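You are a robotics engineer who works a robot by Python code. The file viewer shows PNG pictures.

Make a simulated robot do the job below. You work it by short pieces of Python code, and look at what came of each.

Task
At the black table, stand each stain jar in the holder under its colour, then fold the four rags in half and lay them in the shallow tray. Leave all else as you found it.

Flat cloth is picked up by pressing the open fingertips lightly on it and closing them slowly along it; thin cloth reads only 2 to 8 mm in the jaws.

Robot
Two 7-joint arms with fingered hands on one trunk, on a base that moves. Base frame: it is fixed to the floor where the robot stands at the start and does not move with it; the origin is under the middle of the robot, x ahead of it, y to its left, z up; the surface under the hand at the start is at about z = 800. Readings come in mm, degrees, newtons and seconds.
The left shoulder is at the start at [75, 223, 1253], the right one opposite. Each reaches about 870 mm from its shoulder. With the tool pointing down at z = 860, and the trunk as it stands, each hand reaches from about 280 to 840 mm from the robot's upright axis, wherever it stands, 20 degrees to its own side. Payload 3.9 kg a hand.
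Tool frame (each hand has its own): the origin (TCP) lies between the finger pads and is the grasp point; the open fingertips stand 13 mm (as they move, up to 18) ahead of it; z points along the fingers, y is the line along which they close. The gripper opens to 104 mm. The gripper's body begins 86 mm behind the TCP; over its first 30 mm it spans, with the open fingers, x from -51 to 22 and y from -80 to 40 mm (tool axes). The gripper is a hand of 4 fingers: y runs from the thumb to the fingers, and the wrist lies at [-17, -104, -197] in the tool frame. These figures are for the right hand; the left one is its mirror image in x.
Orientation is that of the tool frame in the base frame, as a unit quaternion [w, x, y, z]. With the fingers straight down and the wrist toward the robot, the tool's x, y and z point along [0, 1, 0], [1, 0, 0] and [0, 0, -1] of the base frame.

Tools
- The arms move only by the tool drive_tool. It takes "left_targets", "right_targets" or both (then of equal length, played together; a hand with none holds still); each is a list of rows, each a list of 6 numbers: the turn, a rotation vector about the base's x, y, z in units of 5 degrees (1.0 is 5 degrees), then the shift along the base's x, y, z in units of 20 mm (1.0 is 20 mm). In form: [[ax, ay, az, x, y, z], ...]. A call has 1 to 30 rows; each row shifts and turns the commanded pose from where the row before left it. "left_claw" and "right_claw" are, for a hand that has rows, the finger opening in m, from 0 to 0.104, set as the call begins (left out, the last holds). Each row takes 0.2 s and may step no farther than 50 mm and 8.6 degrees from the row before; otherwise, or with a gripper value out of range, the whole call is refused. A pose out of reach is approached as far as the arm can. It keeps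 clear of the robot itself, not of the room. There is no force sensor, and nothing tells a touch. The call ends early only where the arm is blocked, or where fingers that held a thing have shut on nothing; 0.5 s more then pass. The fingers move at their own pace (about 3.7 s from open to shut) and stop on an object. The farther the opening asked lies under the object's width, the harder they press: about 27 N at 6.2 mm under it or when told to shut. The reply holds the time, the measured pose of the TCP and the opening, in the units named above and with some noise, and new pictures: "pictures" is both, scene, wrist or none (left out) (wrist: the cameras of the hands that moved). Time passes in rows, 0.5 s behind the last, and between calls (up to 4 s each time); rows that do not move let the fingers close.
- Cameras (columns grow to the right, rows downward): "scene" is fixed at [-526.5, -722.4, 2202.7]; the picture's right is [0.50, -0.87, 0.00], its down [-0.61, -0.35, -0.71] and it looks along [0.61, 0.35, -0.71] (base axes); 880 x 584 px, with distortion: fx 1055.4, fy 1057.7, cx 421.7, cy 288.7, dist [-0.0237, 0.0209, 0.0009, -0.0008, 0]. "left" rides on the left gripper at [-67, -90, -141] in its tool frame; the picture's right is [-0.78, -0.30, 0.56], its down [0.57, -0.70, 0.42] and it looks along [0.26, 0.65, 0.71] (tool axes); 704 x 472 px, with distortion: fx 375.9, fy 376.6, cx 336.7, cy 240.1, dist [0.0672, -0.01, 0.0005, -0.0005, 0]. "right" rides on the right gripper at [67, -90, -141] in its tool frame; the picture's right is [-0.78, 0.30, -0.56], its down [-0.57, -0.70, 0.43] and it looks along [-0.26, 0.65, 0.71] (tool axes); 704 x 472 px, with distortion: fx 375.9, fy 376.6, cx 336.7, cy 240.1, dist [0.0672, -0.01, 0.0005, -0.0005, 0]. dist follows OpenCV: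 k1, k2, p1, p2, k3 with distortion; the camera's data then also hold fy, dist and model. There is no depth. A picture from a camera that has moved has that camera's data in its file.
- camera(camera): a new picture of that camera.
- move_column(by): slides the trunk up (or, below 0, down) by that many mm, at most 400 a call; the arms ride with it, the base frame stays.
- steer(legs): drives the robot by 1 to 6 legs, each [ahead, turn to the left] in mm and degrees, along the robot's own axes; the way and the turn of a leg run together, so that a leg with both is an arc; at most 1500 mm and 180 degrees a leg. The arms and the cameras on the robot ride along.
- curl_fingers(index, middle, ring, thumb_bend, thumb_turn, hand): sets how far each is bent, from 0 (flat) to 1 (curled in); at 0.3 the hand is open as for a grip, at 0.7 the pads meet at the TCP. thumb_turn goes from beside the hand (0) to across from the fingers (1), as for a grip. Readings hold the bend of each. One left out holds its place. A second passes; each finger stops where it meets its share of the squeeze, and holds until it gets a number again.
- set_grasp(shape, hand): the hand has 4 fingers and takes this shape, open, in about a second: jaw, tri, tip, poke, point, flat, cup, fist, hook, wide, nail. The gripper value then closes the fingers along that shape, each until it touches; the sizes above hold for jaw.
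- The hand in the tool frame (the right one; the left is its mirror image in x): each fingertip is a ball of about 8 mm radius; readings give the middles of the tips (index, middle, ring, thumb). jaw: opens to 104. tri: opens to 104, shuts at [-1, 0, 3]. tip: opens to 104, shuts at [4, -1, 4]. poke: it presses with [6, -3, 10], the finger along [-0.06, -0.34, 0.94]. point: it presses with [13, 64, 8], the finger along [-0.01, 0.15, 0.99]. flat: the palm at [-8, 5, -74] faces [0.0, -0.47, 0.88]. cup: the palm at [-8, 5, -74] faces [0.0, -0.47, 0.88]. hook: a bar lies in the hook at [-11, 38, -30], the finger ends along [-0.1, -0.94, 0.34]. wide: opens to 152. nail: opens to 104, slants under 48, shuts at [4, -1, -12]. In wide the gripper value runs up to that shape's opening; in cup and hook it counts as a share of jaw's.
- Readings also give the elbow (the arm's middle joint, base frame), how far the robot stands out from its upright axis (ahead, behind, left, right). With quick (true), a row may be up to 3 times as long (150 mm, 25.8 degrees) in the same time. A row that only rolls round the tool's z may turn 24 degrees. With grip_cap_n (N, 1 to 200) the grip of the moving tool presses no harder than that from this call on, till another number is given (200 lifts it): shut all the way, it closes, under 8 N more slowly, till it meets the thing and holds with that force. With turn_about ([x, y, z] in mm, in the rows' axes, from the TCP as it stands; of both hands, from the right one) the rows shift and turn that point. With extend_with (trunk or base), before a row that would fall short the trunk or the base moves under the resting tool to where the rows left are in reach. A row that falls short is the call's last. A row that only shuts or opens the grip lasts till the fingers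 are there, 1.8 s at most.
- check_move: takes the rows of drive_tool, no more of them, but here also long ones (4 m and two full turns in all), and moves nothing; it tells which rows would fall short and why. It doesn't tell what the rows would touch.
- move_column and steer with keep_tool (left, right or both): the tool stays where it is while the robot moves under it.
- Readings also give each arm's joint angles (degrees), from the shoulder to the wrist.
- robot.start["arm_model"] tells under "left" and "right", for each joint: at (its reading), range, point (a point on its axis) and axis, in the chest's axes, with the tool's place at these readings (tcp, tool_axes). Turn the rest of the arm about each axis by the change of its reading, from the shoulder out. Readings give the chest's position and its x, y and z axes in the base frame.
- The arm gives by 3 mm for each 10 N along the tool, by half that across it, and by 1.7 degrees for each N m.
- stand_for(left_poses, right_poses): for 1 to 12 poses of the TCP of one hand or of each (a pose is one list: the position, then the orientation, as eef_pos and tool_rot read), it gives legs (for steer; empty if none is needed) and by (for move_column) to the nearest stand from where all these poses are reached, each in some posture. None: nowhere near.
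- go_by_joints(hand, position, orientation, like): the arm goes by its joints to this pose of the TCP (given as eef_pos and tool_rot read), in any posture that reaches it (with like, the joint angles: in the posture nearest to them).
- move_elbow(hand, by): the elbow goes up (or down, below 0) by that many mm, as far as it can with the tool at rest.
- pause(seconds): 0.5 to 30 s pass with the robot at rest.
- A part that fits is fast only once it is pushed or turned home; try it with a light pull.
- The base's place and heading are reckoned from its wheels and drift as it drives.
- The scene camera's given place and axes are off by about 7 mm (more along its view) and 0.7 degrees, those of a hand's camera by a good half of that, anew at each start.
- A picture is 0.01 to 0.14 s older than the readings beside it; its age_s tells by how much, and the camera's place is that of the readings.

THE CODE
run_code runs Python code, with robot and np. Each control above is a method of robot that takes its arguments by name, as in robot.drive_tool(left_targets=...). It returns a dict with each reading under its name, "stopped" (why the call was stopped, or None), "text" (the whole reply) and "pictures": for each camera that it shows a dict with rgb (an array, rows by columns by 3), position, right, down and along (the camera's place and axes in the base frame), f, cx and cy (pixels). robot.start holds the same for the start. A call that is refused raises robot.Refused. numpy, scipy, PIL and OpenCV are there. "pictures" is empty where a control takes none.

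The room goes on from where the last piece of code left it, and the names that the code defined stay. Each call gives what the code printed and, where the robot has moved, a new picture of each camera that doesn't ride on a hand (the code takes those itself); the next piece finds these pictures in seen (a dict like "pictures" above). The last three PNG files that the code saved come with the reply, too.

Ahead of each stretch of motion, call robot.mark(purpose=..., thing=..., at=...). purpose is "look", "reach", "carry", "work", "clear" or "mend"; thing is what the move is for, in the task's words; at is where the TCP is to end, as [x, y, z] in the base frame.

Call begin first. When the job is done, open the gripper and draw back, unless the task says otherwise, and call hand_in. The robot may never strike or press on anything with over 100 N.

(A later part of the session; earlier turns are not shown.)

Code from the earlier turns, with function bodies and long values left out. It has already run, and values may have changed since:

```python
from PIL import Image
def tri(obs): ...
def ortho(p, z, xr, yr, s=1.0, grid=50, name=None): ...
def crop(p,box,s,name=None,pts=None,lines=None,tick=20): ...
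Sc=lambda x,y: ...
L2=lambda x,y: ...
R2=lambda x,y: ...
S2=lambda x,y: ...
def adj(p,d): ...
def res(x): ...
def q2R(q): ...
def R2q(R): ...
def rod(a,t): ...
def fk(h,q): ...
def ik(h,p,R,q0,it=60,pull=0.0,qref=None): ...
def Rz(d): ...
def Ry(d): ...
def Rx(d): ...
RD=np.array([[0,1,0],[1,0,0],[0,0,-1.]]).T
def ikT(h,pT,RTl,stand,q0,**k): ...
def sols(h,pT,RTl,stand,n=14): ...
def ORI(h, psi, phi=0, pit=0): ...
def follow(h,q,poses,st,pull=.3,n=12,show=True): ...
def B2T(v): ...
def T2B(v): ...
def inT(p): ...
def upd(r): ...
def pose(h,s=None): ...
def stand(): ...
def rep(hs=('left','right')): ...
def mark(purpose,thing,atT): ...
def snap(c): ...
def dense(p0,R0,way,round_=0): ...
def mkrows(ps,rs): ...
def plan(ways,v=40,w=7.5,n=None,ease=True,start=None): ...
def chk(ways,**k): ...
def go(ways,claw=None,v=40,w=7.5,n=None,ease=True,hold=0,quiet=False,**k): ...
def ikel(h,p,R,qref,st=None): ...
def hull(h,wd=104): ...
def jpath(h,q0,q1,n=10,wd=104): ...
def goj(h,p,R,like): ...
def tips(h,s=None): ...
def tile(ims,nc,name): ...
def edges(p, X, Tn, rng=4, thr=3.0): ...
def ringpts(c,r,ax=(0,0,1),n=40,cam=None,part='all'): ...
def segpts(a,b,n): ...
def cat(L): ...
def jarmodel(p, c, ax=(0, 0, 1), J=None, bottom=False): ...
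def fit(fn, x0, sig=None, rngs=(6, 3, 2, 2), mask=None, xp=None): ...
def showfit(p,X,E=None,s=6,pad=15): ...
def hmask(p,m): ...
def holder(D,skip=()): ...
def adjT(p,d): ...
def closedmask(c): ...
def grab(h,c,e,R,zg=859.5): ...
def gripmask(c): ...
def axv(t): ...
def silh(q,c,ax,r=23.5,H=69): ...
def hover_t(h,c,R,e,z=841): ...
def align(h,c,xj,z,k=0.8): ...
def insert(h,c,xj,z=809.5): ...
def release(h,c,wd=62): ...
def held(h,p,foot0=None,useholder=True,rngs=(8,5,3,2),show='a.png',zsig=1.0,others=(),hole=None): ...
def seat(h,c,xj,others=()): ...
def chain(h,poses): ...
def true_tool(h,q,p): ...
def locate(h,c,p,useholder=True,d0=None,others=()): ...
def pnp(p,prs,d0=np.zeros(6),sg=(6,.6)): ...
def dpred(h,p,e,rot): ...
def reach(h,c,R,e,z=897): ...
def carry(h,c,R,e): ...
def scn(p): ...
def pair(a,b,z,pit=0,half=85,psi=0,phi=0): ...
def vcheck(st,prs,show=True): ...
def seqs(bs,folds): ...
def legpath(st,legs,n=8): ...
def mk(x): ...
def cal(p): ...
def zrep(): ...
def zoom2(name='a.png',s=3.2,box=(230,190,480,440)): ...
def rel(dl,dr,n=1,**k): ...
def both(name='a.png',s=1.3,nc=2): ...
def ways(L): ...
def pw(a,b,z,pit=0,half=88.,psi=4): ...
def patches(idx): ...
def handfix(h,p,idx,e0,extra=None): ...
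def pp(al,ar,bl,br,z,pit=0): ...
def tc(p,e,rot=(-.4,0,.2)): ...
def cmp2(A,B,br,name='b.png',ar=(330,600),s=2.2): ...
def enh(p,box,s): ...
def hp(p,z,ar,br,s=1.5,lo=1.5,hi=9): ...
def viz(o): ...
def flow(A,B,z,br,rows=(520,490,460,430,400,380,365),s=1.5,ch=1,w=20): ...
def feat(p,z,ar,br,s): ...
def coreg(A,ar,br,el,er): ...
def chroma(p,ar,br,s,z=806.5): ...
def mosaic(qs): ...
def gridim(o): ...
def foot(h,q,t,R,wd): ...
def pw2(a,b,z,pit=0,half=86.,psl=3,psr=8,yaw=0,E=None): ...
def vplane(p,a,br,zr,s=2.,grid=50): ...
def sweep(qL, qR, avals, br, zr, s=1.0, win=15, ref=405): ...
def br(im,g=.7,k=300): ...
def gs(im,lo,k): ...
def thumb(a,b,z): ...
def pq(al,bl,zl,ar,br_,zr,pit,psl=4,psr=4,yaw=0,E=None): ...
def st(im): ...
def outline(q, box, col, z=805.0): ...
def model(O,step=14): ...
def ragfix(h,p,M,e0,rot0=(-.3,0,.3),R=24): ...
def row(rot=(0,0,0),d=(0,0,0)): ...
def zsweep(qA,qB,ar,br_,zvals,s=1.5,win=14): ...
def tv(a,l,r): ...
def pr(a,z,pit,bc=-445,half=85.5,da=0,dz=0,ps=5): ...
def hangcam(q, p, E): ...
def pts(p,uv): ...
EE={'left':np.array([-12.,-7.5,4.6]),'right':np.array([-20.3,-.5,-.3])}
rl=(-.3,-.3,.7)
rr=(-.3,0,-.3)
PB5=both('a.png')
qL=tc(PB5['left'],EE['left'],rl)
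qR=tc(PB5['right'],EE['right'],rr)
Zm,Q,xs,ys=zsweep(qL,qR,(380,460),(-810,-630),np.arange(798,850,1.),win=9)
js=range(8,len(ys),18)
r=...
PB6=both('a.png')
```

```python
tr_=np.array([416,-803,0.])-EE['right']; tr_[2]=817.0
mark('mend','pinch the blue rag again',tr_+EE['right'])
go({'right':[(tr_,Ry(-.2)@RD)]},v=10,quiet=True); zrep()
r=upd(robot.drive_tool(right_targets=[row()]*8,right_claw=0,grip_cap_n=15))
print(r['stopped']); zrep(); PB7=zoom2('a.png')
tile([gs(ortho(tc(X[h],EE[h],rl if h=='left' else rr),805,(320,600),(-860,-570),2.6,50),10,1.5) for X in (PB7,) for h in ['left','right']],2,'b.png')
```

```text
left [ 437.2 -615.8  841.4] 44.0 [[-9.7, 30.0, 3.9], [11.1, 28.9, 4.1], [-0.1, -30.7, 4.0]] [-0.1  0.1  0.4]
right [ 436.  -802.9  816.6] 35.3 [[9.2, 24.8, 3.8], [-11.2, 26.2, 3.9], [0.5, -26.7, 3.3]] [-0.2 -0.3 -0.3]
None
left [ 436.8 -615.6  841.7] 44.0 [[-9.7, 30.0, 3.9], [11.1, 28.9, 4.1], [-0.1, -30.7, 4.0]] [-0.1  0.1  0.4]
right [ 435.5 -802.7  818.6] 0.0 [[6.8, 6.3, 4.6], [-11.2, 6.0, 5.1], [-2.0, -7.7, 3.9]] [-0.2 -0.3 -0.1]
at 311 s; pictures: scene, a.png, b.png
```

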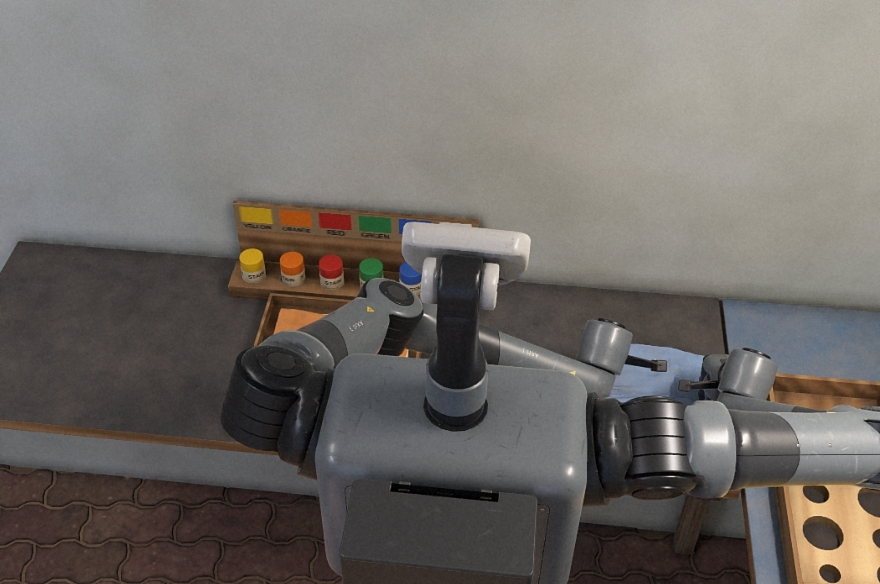

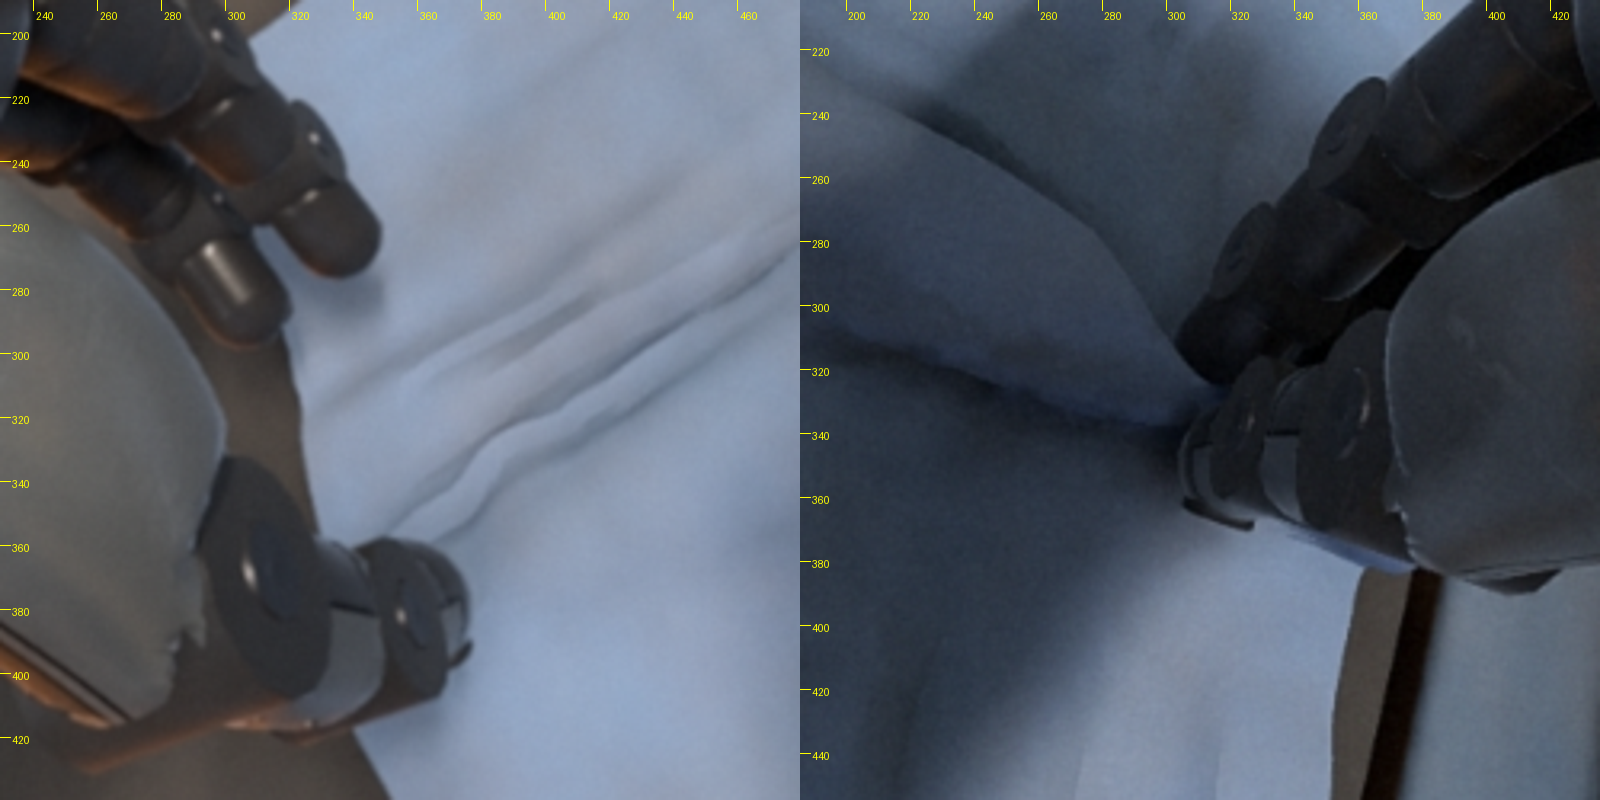

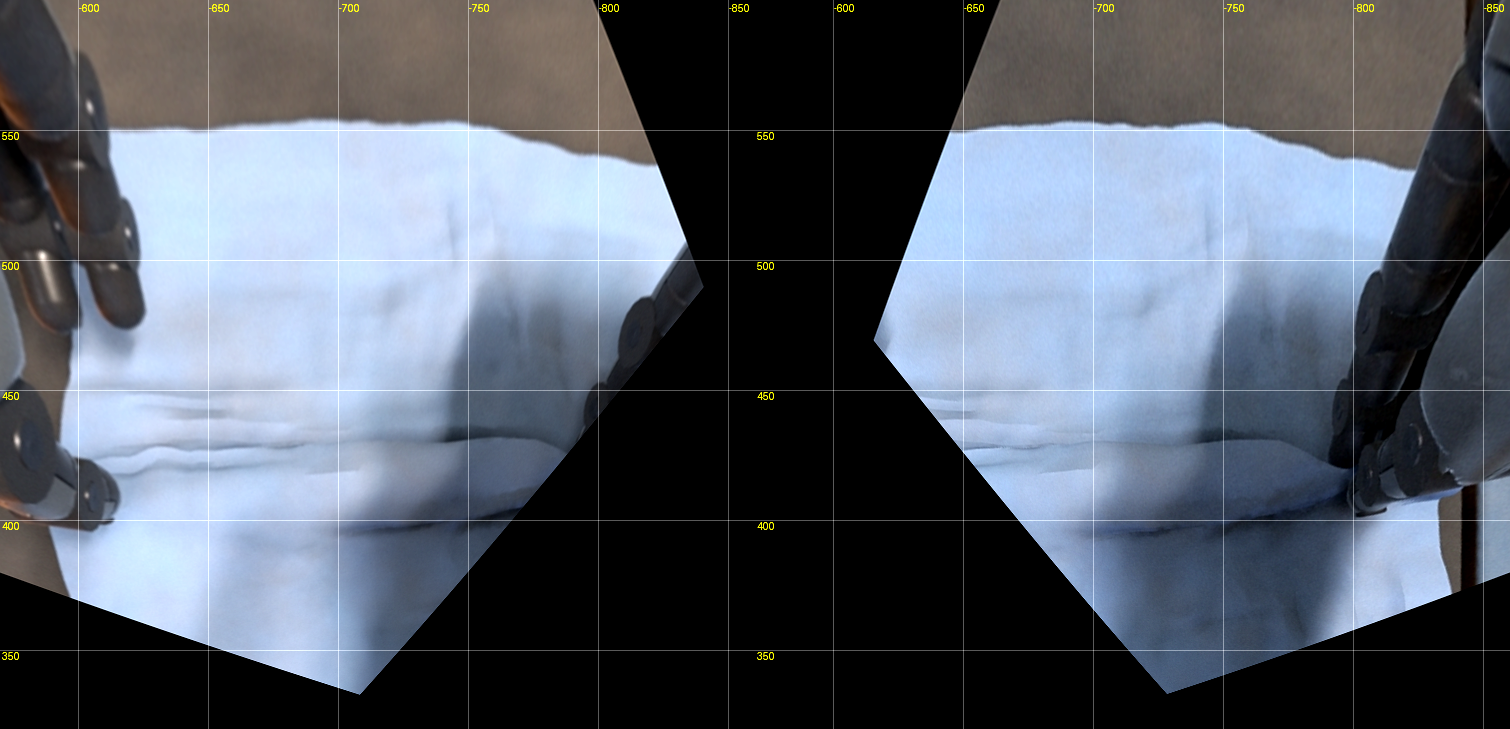

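```python
sc=snap('scene')
try:
    Image.fromarray(np.array(ortho(scn(sc),805,(250,620),(-900,-560),2.4,20))).save('c.png')
except Exception as ex: print(ex)
pl=np.array([416,-643,890.])-EE['left']; pr_=np.array([415,-799,938.])-EE['right']
W={'left':[(pose('left')[0]*.55+pl*.45+[0,0,5],ORI('left',3,2)),(pl,ORI('left',7,6))],'right':[(np.array([436,-802,875.]),ORI('right',3)),(pr_,ORI('right',7))]}
chk(W,v=16)
mark('mend','blue rag, raise its middle line',[415,-799,938])
go(W,v=16,quiet=True); zrep()
PB8=both('a.png')
qL=tc(PB8['left'],EE['left'],rl); qR=tc(PB8['right'],EE['right'],rr)
tile([gs(ortho(q,805,(300,600),(-870,-570),2.6,50),10,1.4) for q in (qL,qR)],2,'b.png')
```

```text
9 rows: every row is in reach
left fingertips at the last pose, as now bent (base frame): [[675.0, -417.0, 882.0], [669.0, -398.0, 880.0], [627.0, -384.0, 936.0], [614.0, -425.0, 882.0]]
right fingertips at the last pose, as now bent (base frame): [[715.0, -554.0, 932.0], [724.0, -570.0, 932.0], [725.0, -592.0, 1002.0], [709.0, -568.0, 933.0]]
left [ 428.9 -635.8  885.4] 44.0 [[-9.7, 30.0, 3.9], [11.1, 28.9, 4.1], [-0.1, -30.7, 4.0]] [-5.9  0.5 -7. ]
right [ 435.9 -798.1  937.4] 0.0 [[6.8, 6.3, 4.6], [-11.2, 6.0, 5.1], [-2.0, -7.7, 3.9]] [ 0.1 -0.1  7. ]
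at 313 s; pictures: scene, c.png, a.png, b.png
```

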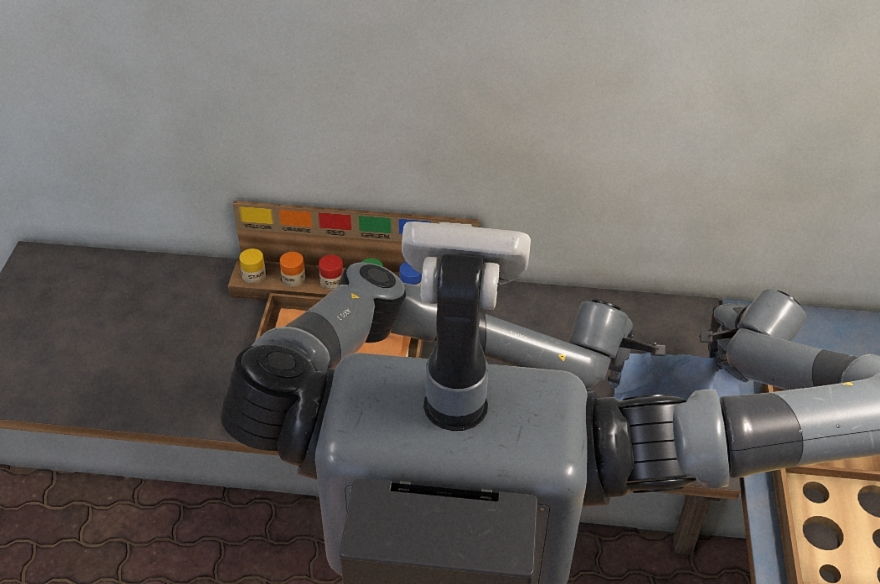

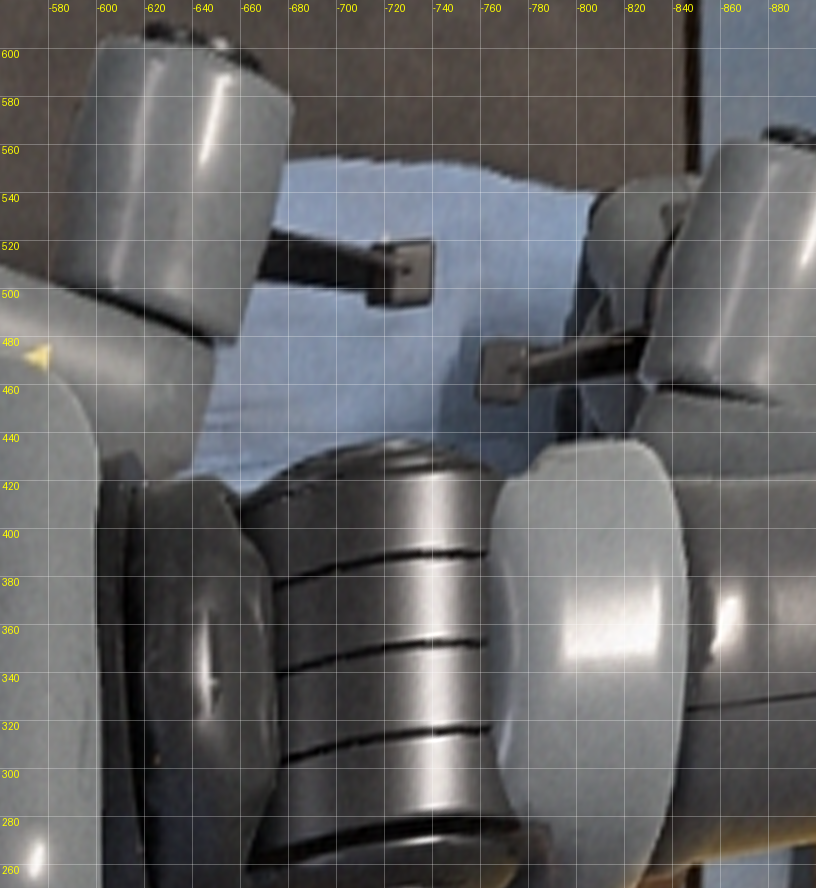

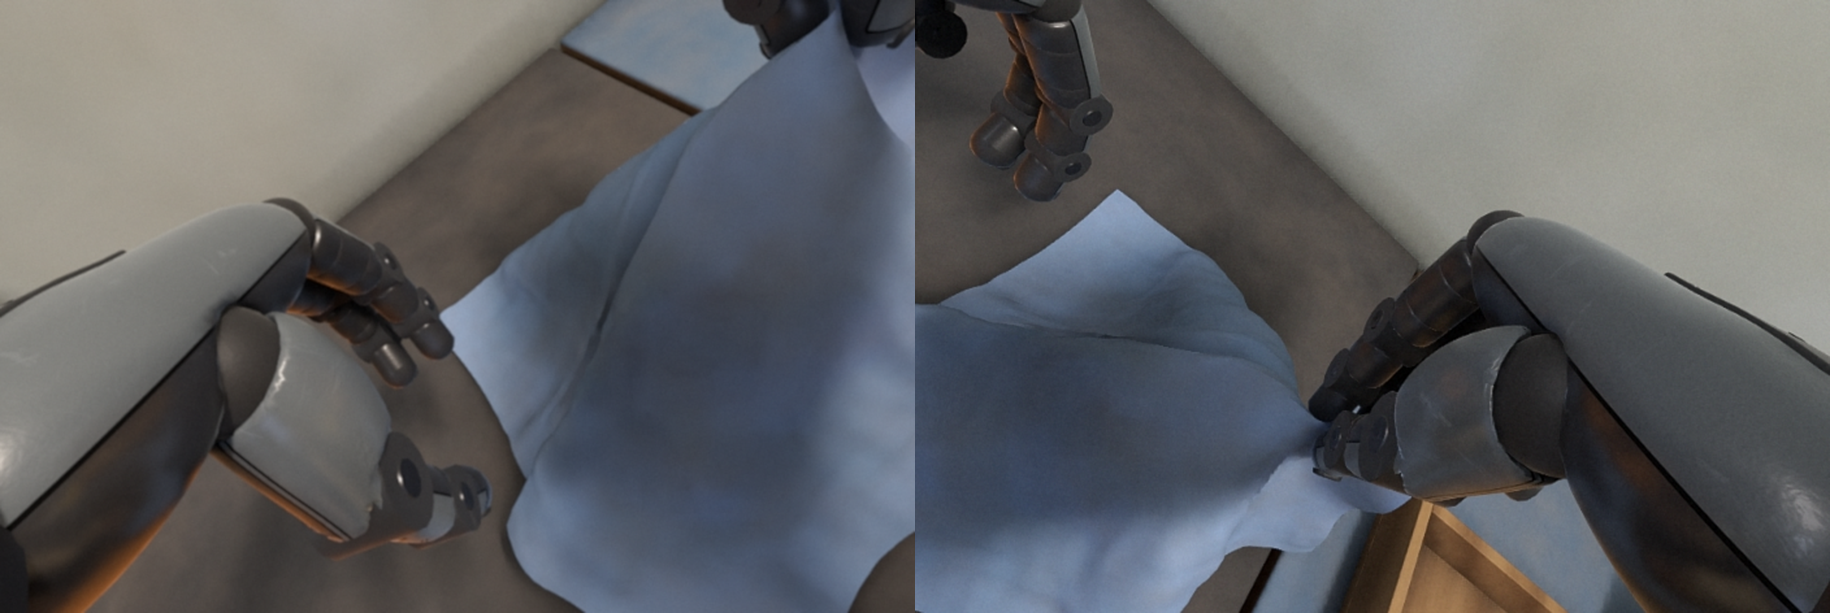

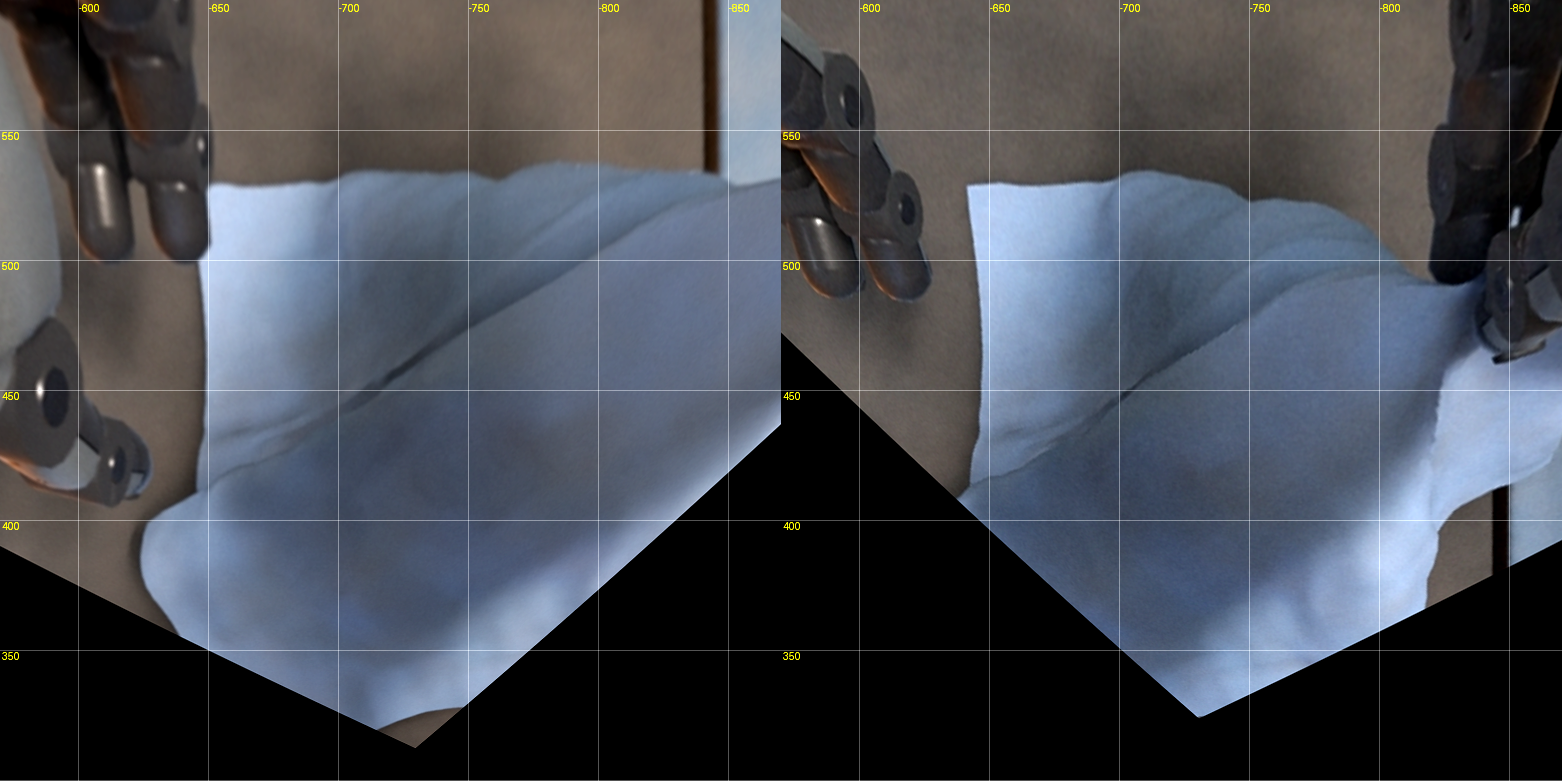

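```python
print(qL['position'],qR['position'])
# align the left view to the right one on the flat far-left corner
def featfit():
    def sc_(d):
        a=feat(adj(qL,np.r_[d,0,0,0]),805.5,(470,545),(-690,-655),1.); b=feat(qR,805.5,(470,545),(-690,-655),1.)
        return -(a*b).sum()/np.sqrt((a*a).sum()*(b*b).sum())
    return sc_
Zm,Q,xs,ys=zsweep(qL,qR,(340,500),(-790,-640),np.arange(798,940,2.),win=12)
js=range(8,len(ys),15); print('    ',' '.join('%5d'%ys[j] for j in js))
for i in range(0,len(xs),12): print(int(xs[i]),' ',' '.join('%4d%s'%(Zm[i,j],'*' if Q[i,j]>.8 else ' ') if Q[i,j]>.6 else '     ' for j in js))
tile([gs(crop(PB8['left'],(320,150,704,472),2.6),10,1.7), gs(crop(PB8['right'],(0,120,384,442),2.6),10,1.7)],2,'a.png')
```

```text
[ 320.7 -686.2 1036.8] [ 326.4 -740.2 1077.1]
      -645  -655  -665  -675  -685  -695  -705  -715  -725  -735  -745  -755  -765  -775  -785
500                      834*  818*  824   824   838*  838*  838*  842*  834*  860   814   814 
491                802   834*  834*  818   826   840*  840*  840*  846*  834*  864   820   802 
483    810*  810*  812*  836   838*  822   826   842*  842   844   846   866*  870   832       
475    814*  814*  816*  818   846   824   828   850   852         852   870*  872   894       
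467    814*  816*  816*  820   808   828   832   902   862               874               878 
459    816*  816*  818*  814   820   836                                 806                   
451    816*  816*  818*  812   822*  842*  842                     810                         
443    818*  818*  820*  818*  828*  846*              876   876   826   838   892             
435    818*  818*  820*  822*  834*  854               882   888   842   902                   
427    818*  818*  820*  828*  838                     888   900   908   910   900             
419    822*  822*  824*  834   842         880   886   894*  910*  916*  914   910             
411    824*  824*  828*                    884*  888*  898*  916*  920*  920*              936 
403    826   828   836                     882   890*  902*  922*  922*  926               876 
395                                                          926*  932               892       
387                846   844                                 936               916   914   912 
379                      852                                                         898   858 
371                                                                878   874   888   892   816 
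363                                                    856   860   860*  866*  894   810   814 
355                                                    850   848   858*  862                   
347                                                    844   848   846   860
at 313 s; pictures: a.png
```

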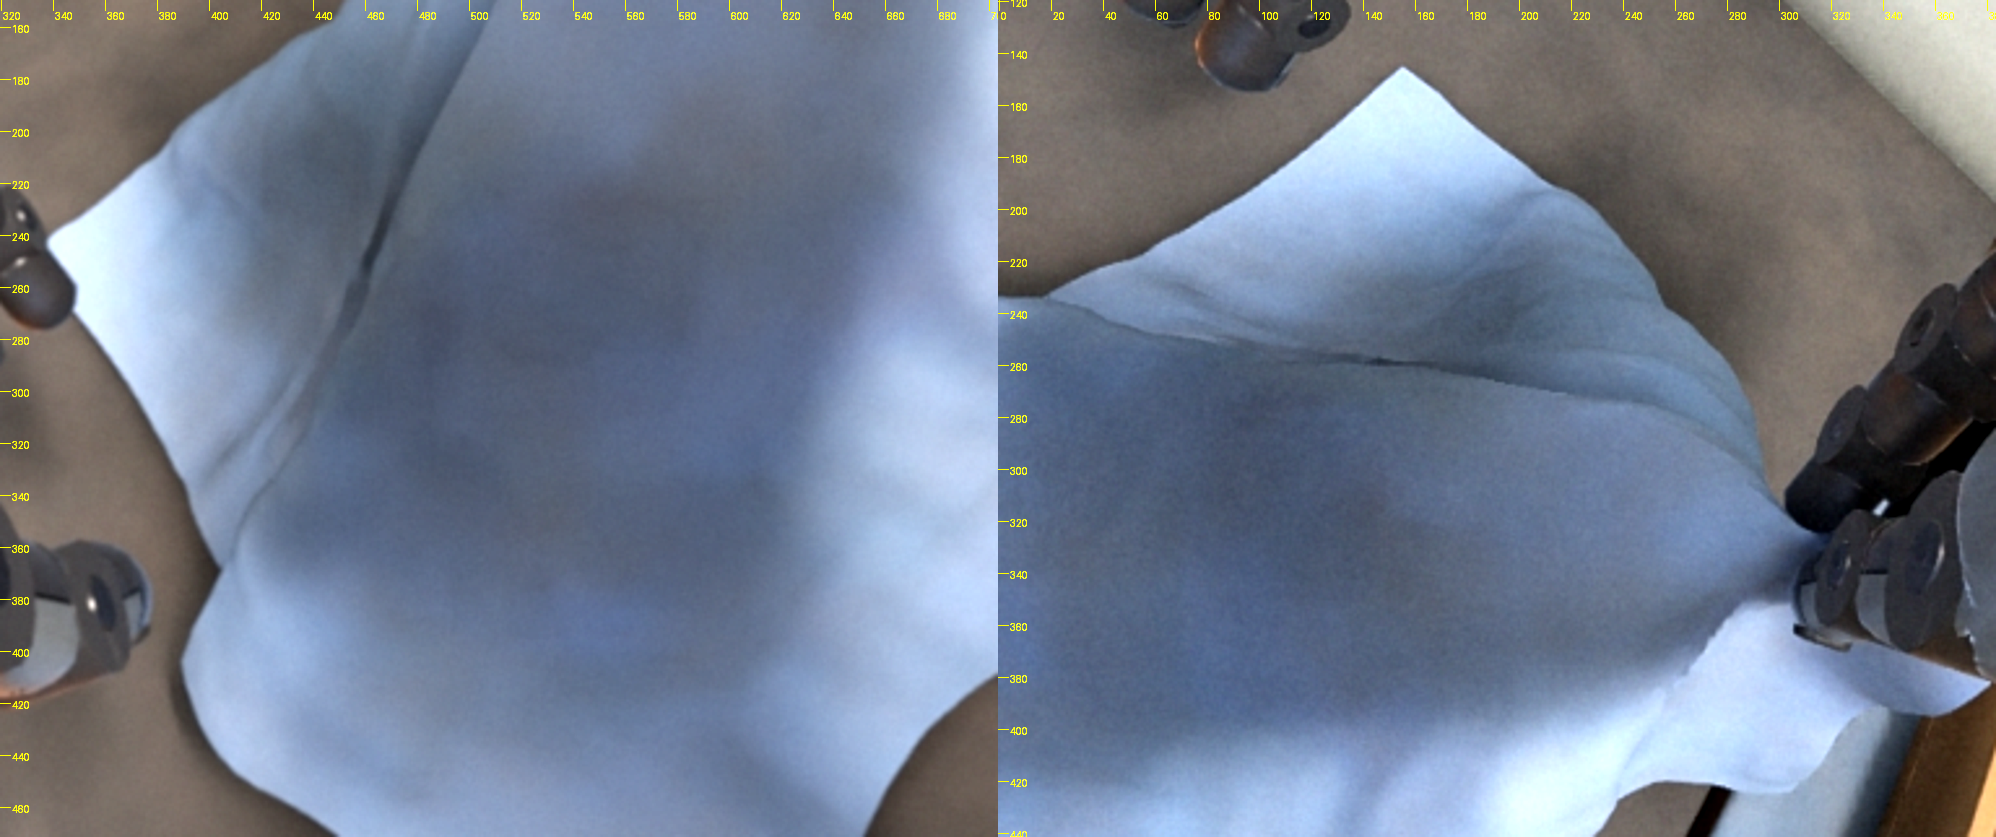

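```python
pr_=np.array([442,-796,960.])-EE['right']
mark('mend','blue rag, raise its middle line',[442,-796,960])
go({'right':[(pr_,ORI('right',7))]},v=12,quiet=True); zrep()
PB9=both('a.png')
qL=tc(PB9['left'],EE['left'],rl); qR=tc(PB9['right'],EE['right'],rr)
tile([gs(ortho(q,805,(300,700),(-870,-570),2.4,50),10,1.4) for q in (qL,qR)],2,'b.png')
Zm,Q,xs,ys=zsweep(qL,qR,(340,520),(-790,-640),np.arange(798,960,2.),win=12)
js=range(8,len(ys),15); print('    ',' '.join('%5d'%ys[j] for j in js))
for i in range(0,len(xs),12): print(int(xs[i]),' ',' '.join('%4d%s'%(Zm[i,j],'*' if Q[i,j]>.8 else ' ') if Q[i,j]>.6 else '     ' for j in js))
```

```text
left [ 428.8 -636.1  885.1] 44.0 [[-9.7, 30.0, 3.9], [11.1, 28.9, 4.1], [-0.1, -30.7, 4.0]] [-5.9  0.5 -7. ]
right [ 461.7 -795.9  959.8] 0.0 [[6.8, 6.3, 4.6], [-11.2, 6.0, 5.1], [-2.0, -7.7, 3.9]] [0.1 0.1 7. ]
      -645  -655  -665  -675  -685  -695  -705  -715  -725  -735  -745  -755  -765  -775  -785
520                806*  810*  812*  814*  950   828*  834         916   894   798*  812*  798 
512    952         810*  810*  812*  816*  950   830*  838   886   916   798   802*  816*  798 
504                808*  812*  814*  820         836         892         798   810*  798*  802 
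496                812*  812*  808*        824                     798   810*  806*  812       
488    802   806   812*  814*  814*  798   828*                    812   818*  818*  826       
480    810*  812*  812*  814*  818*  804   830*        798   798   822*  828*  830             
472    810*  812*  814*  814*  816   812   836*        800*  798   832   838   888             
464          814*  814*  816*  818*  824   842   844   818*  800*  826   848   898             
456          814*  814*  816*  818*  830   854   848   832*  848   868   852   912         862 
448          814*  816*  816*  816*  844   866   850*  860*  858   870         916             
440          814*  816*  816*  818*  822   874   854*  870*  862   878                         
432    798   814*  816*  818*  820   836   876   868*  880*                          900   938 
424          812   818*  820*        848   860   888   888*  896                     830   874 
416                      824   822   858   866         900   904         918   848   936   928 
408                                                                920   920*  864   932   890 
400                      798                     800                     922   920   922   798 
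392                            856               894               892   924   830         802 
384                                        868               880   936         826         846*
376                                        864         886   880         870         884       
368                                              852   850   850         860                   
360                                                          842   844                         
352                                                                                            
344
at 315 s; pictures: scene, a.png, b.png
```

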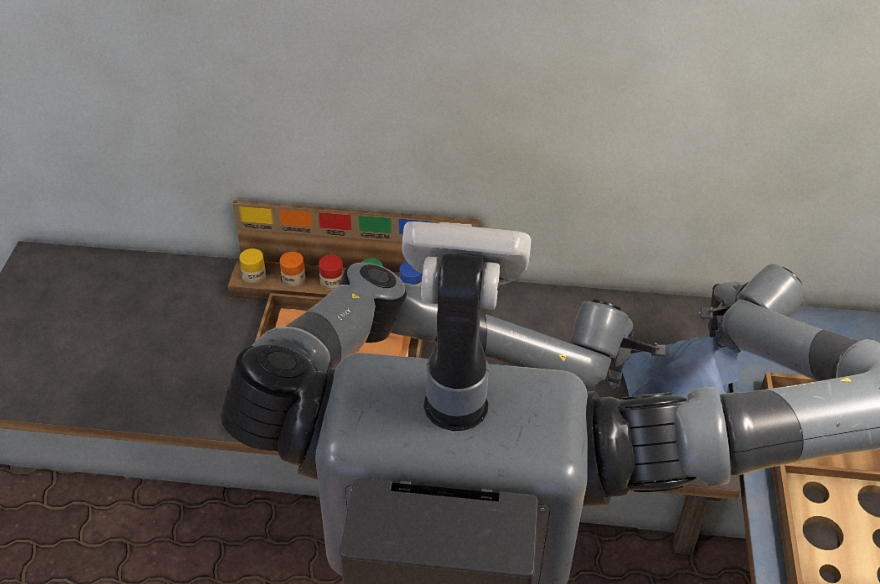

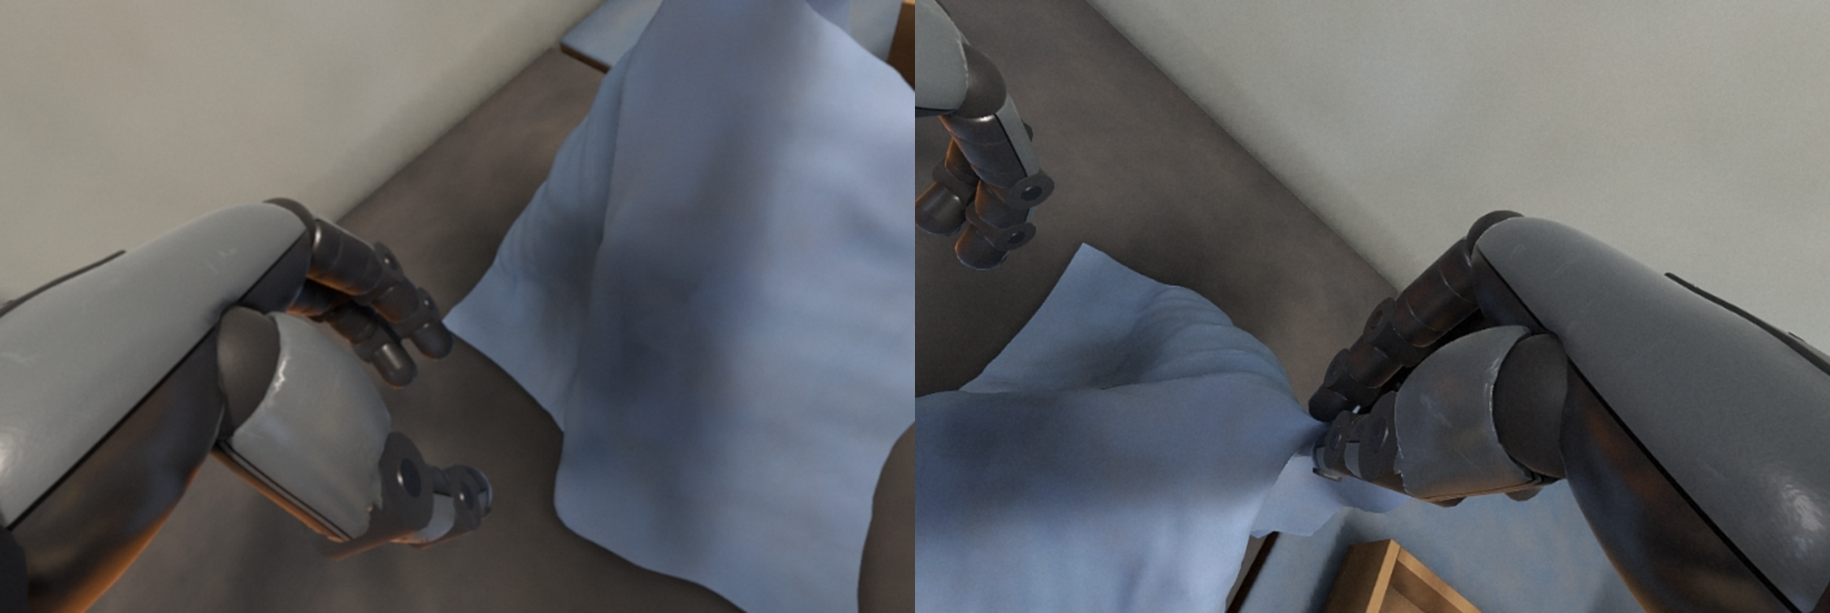

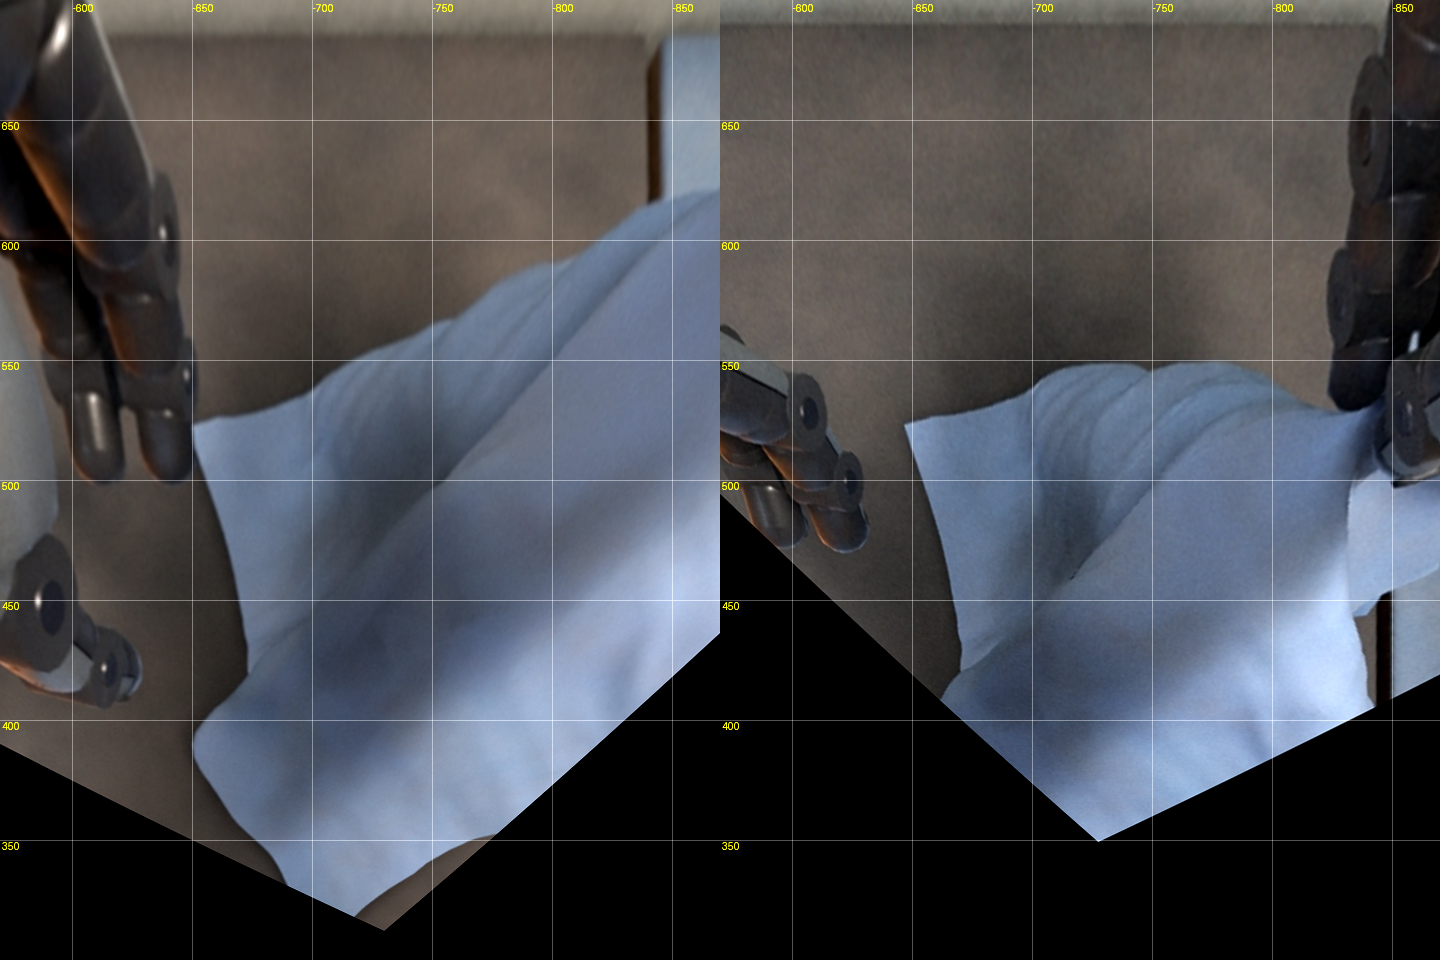

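```python
def Rpinch(g,ang):
    x=-np.array(g,float); x/=np.linalg.norm(x); y=np.cross([0,0,-1.],x); y/=np.linalg.norm(y)
    if y[0]<0: y=-y
    z=np.cross(x,y); c,s=np.cos(np.radians(ang)),np.sin(np.radians(ang))
    return np.c_[x,c*y+s*z,-s*y+c*z]
Rg=Rpinch((0.22,-0.87,0.44),22); print(Rg,np.linalg.det(Rg))
ELb=np.array([-12.,-9.5,4.6])
tg=np.array([408,-695,842.])
for nm,x in [('index',[-10,39,4]),('middle',[11,39,4]),('thumb',[0,-40,3]),('cam',[-67,-90,-141]),('wrist',[17,-104,-197]),('palm',[8,5,-74])]: print(nm,tg+Rg@np.array(x), tg+Rg@(np.array(x)-[0,0,38]))
print(qR['position'],pose('right')[0]+EE['right'])
W={'left':[(tg-ELb-Rg@[0,0,38],Rg),(tg-ELb,Rg)]}
tr=chk(W,v=12)
```

```text
[[-0.2  0.9 -0.3]
 [ 0.9  0.1 -0.5]
 [-0.4 -0.3 -0.8]] 1.0
index [ 445.8 -703.   830. ] [ 455.8 -684.5  861.6]
middle [ 441.2 -684.7  820.7] [ 451.2 -666.2  852.3]
thumb [ 369.6 -699.2  853. ] [ 379.6 -680.6  884.6]
cam [ 375.3 -690.6 1019.2] [ 385.3 -672.1 1050.8]
wrist [ 358.4 -591.2 1033.5] [ 368.4 -572.6 1065.1]
palm [ 430.4 -651.6  898.4] [ 440.4 -633.1  930. ]
[ 352.5 -738.  1099.6] [ 441.4 -796.4  959.5]
9 rows: every row is in reach
left fingertips at the last pose, as now bent (base frame): [[685.0, -461.0, 828.0], [673.0, -447.0, 820.0], [635.0, -417.0, 872.0], [629.0, -480.0, 846.0]]
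at 315 s; pictures: scene
```

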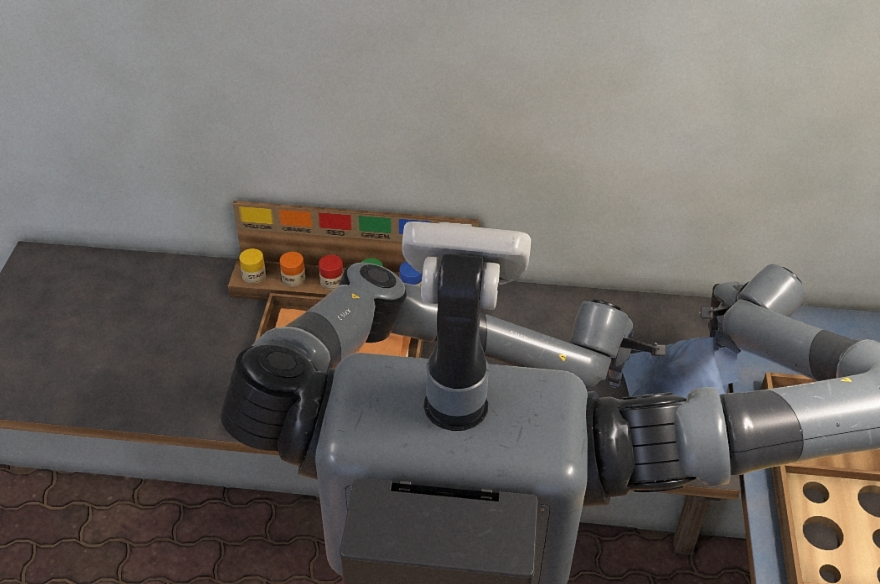

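```python
mark('mend','pinch the blue rag with the left hand',tg)
go({'left':[W['left'][0]]},claw={'left':62},v=12,quiet=True); zrep()
PB10=both('a.png')
qL2=tc(PB10['left'],ELb,rl); qL1=tc(PB9['left'],ELb,rl); qR=tc(PB10['right'],EE['right'],rr)
print(qL1['position'],qL2['position'])
tile([gs(ortho(q,805,(300,700),(-870,-570),2.4,50),10,1.4) for q in (qL2,qR)],2,'b.png')
for qa,qb in ((qL1,qL2),(qL2,qR)):
    Zm,Q,xs,ys=zsweep(qa,qb,(340,500),(-760,-640),np.arange(796,930,2.),win=12)
    js=range(8,len(ys),12); print('    ',' '.join('%5d'%ys[j] for j in js))
    for i in range(0,len(xs),12): print(int(xs[i]),' ',' '.join('%4d%s'%(Zm[i,j],'*' if Q[i,j]>.8 else ' ') if Q[i,j]>.6 else '     ' for j in js))
```

```text
left [ 429.9 -667.1  869.1] 59.4 [[-10.0, 38.1, 3.9], [11.3, 39.5, 4.2], [-0.3, -39.7, 3.0]] [-28.3  18.4   8.6]
right [ 461.5 -795.9  959.7] 0.0 [[6.8, 6.3, 4.6], [-11.2, 6.0, 5.1], [-2.0, -7.7, 3.9]] [0.1 0.1 6.9]
[ 320.7 -688.7 1036.5] [ 384.1 -673.2 1050.9]
      -645  -653  -661  -669  -677  -685  -693  -701  -709  -717  -725  -733  -741  -749  -757
500                                                    814*  808                           908 
491                                                    816*  852   924                     910 
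483                                                    828*                                832 
475                                                    838                           926   924*
467                                              848   848                           926   926*
459                                              858                           880   878   886 
451                                  808         868                                           
443                                  836   814               854   862                         
435                                  856   816*              812                               
427                            860   858   818               808         842                   
419                            872   858                           902   902                   
411                            876*  860*  862                                 838             
403                                  888                           832   834   922   928   928 
395                                                                                  902   900 
387                                                                                  900   902*
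379                                                                      880   874             
371                                                                      872               856 
363                                              860         838                           830 
355                                                    820                     828   828*  830*
347                                                    820   818   814   804   826*  828*  828*
      -645  -653  -661  -669  -677  -685  -693  -701  -709  -717  -725  -733  -741  -749  -757
500          926               888   872   858*  860   860   864   870*        860*  864   860*
491                            890   890   864*  860   860   866   870*  870   862   862   862*
483                                                    832   872   878               838   862 
475                                                    834   868                               
467                                                                876                     900 
459                                                                                  896   900*
451                                                    852   874                               
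443                            834*  834*        900   860         868                         
435                      834*  834*  834*  840   900   862                                     
427                            834*  836*                                                      
419                            836*  838                           910                         
411                                  840                           908                         
403                                                                            928   928       
395                                                                                        916 
387                                                                      892         904       
379                                              878   880         892   888   884             
371                                                          880   880         874   878   880 
363                                                          852         862   862   866   870 
355                                                                      856                   
347
at 317 s; pictures: scene, a.png, b.png
```

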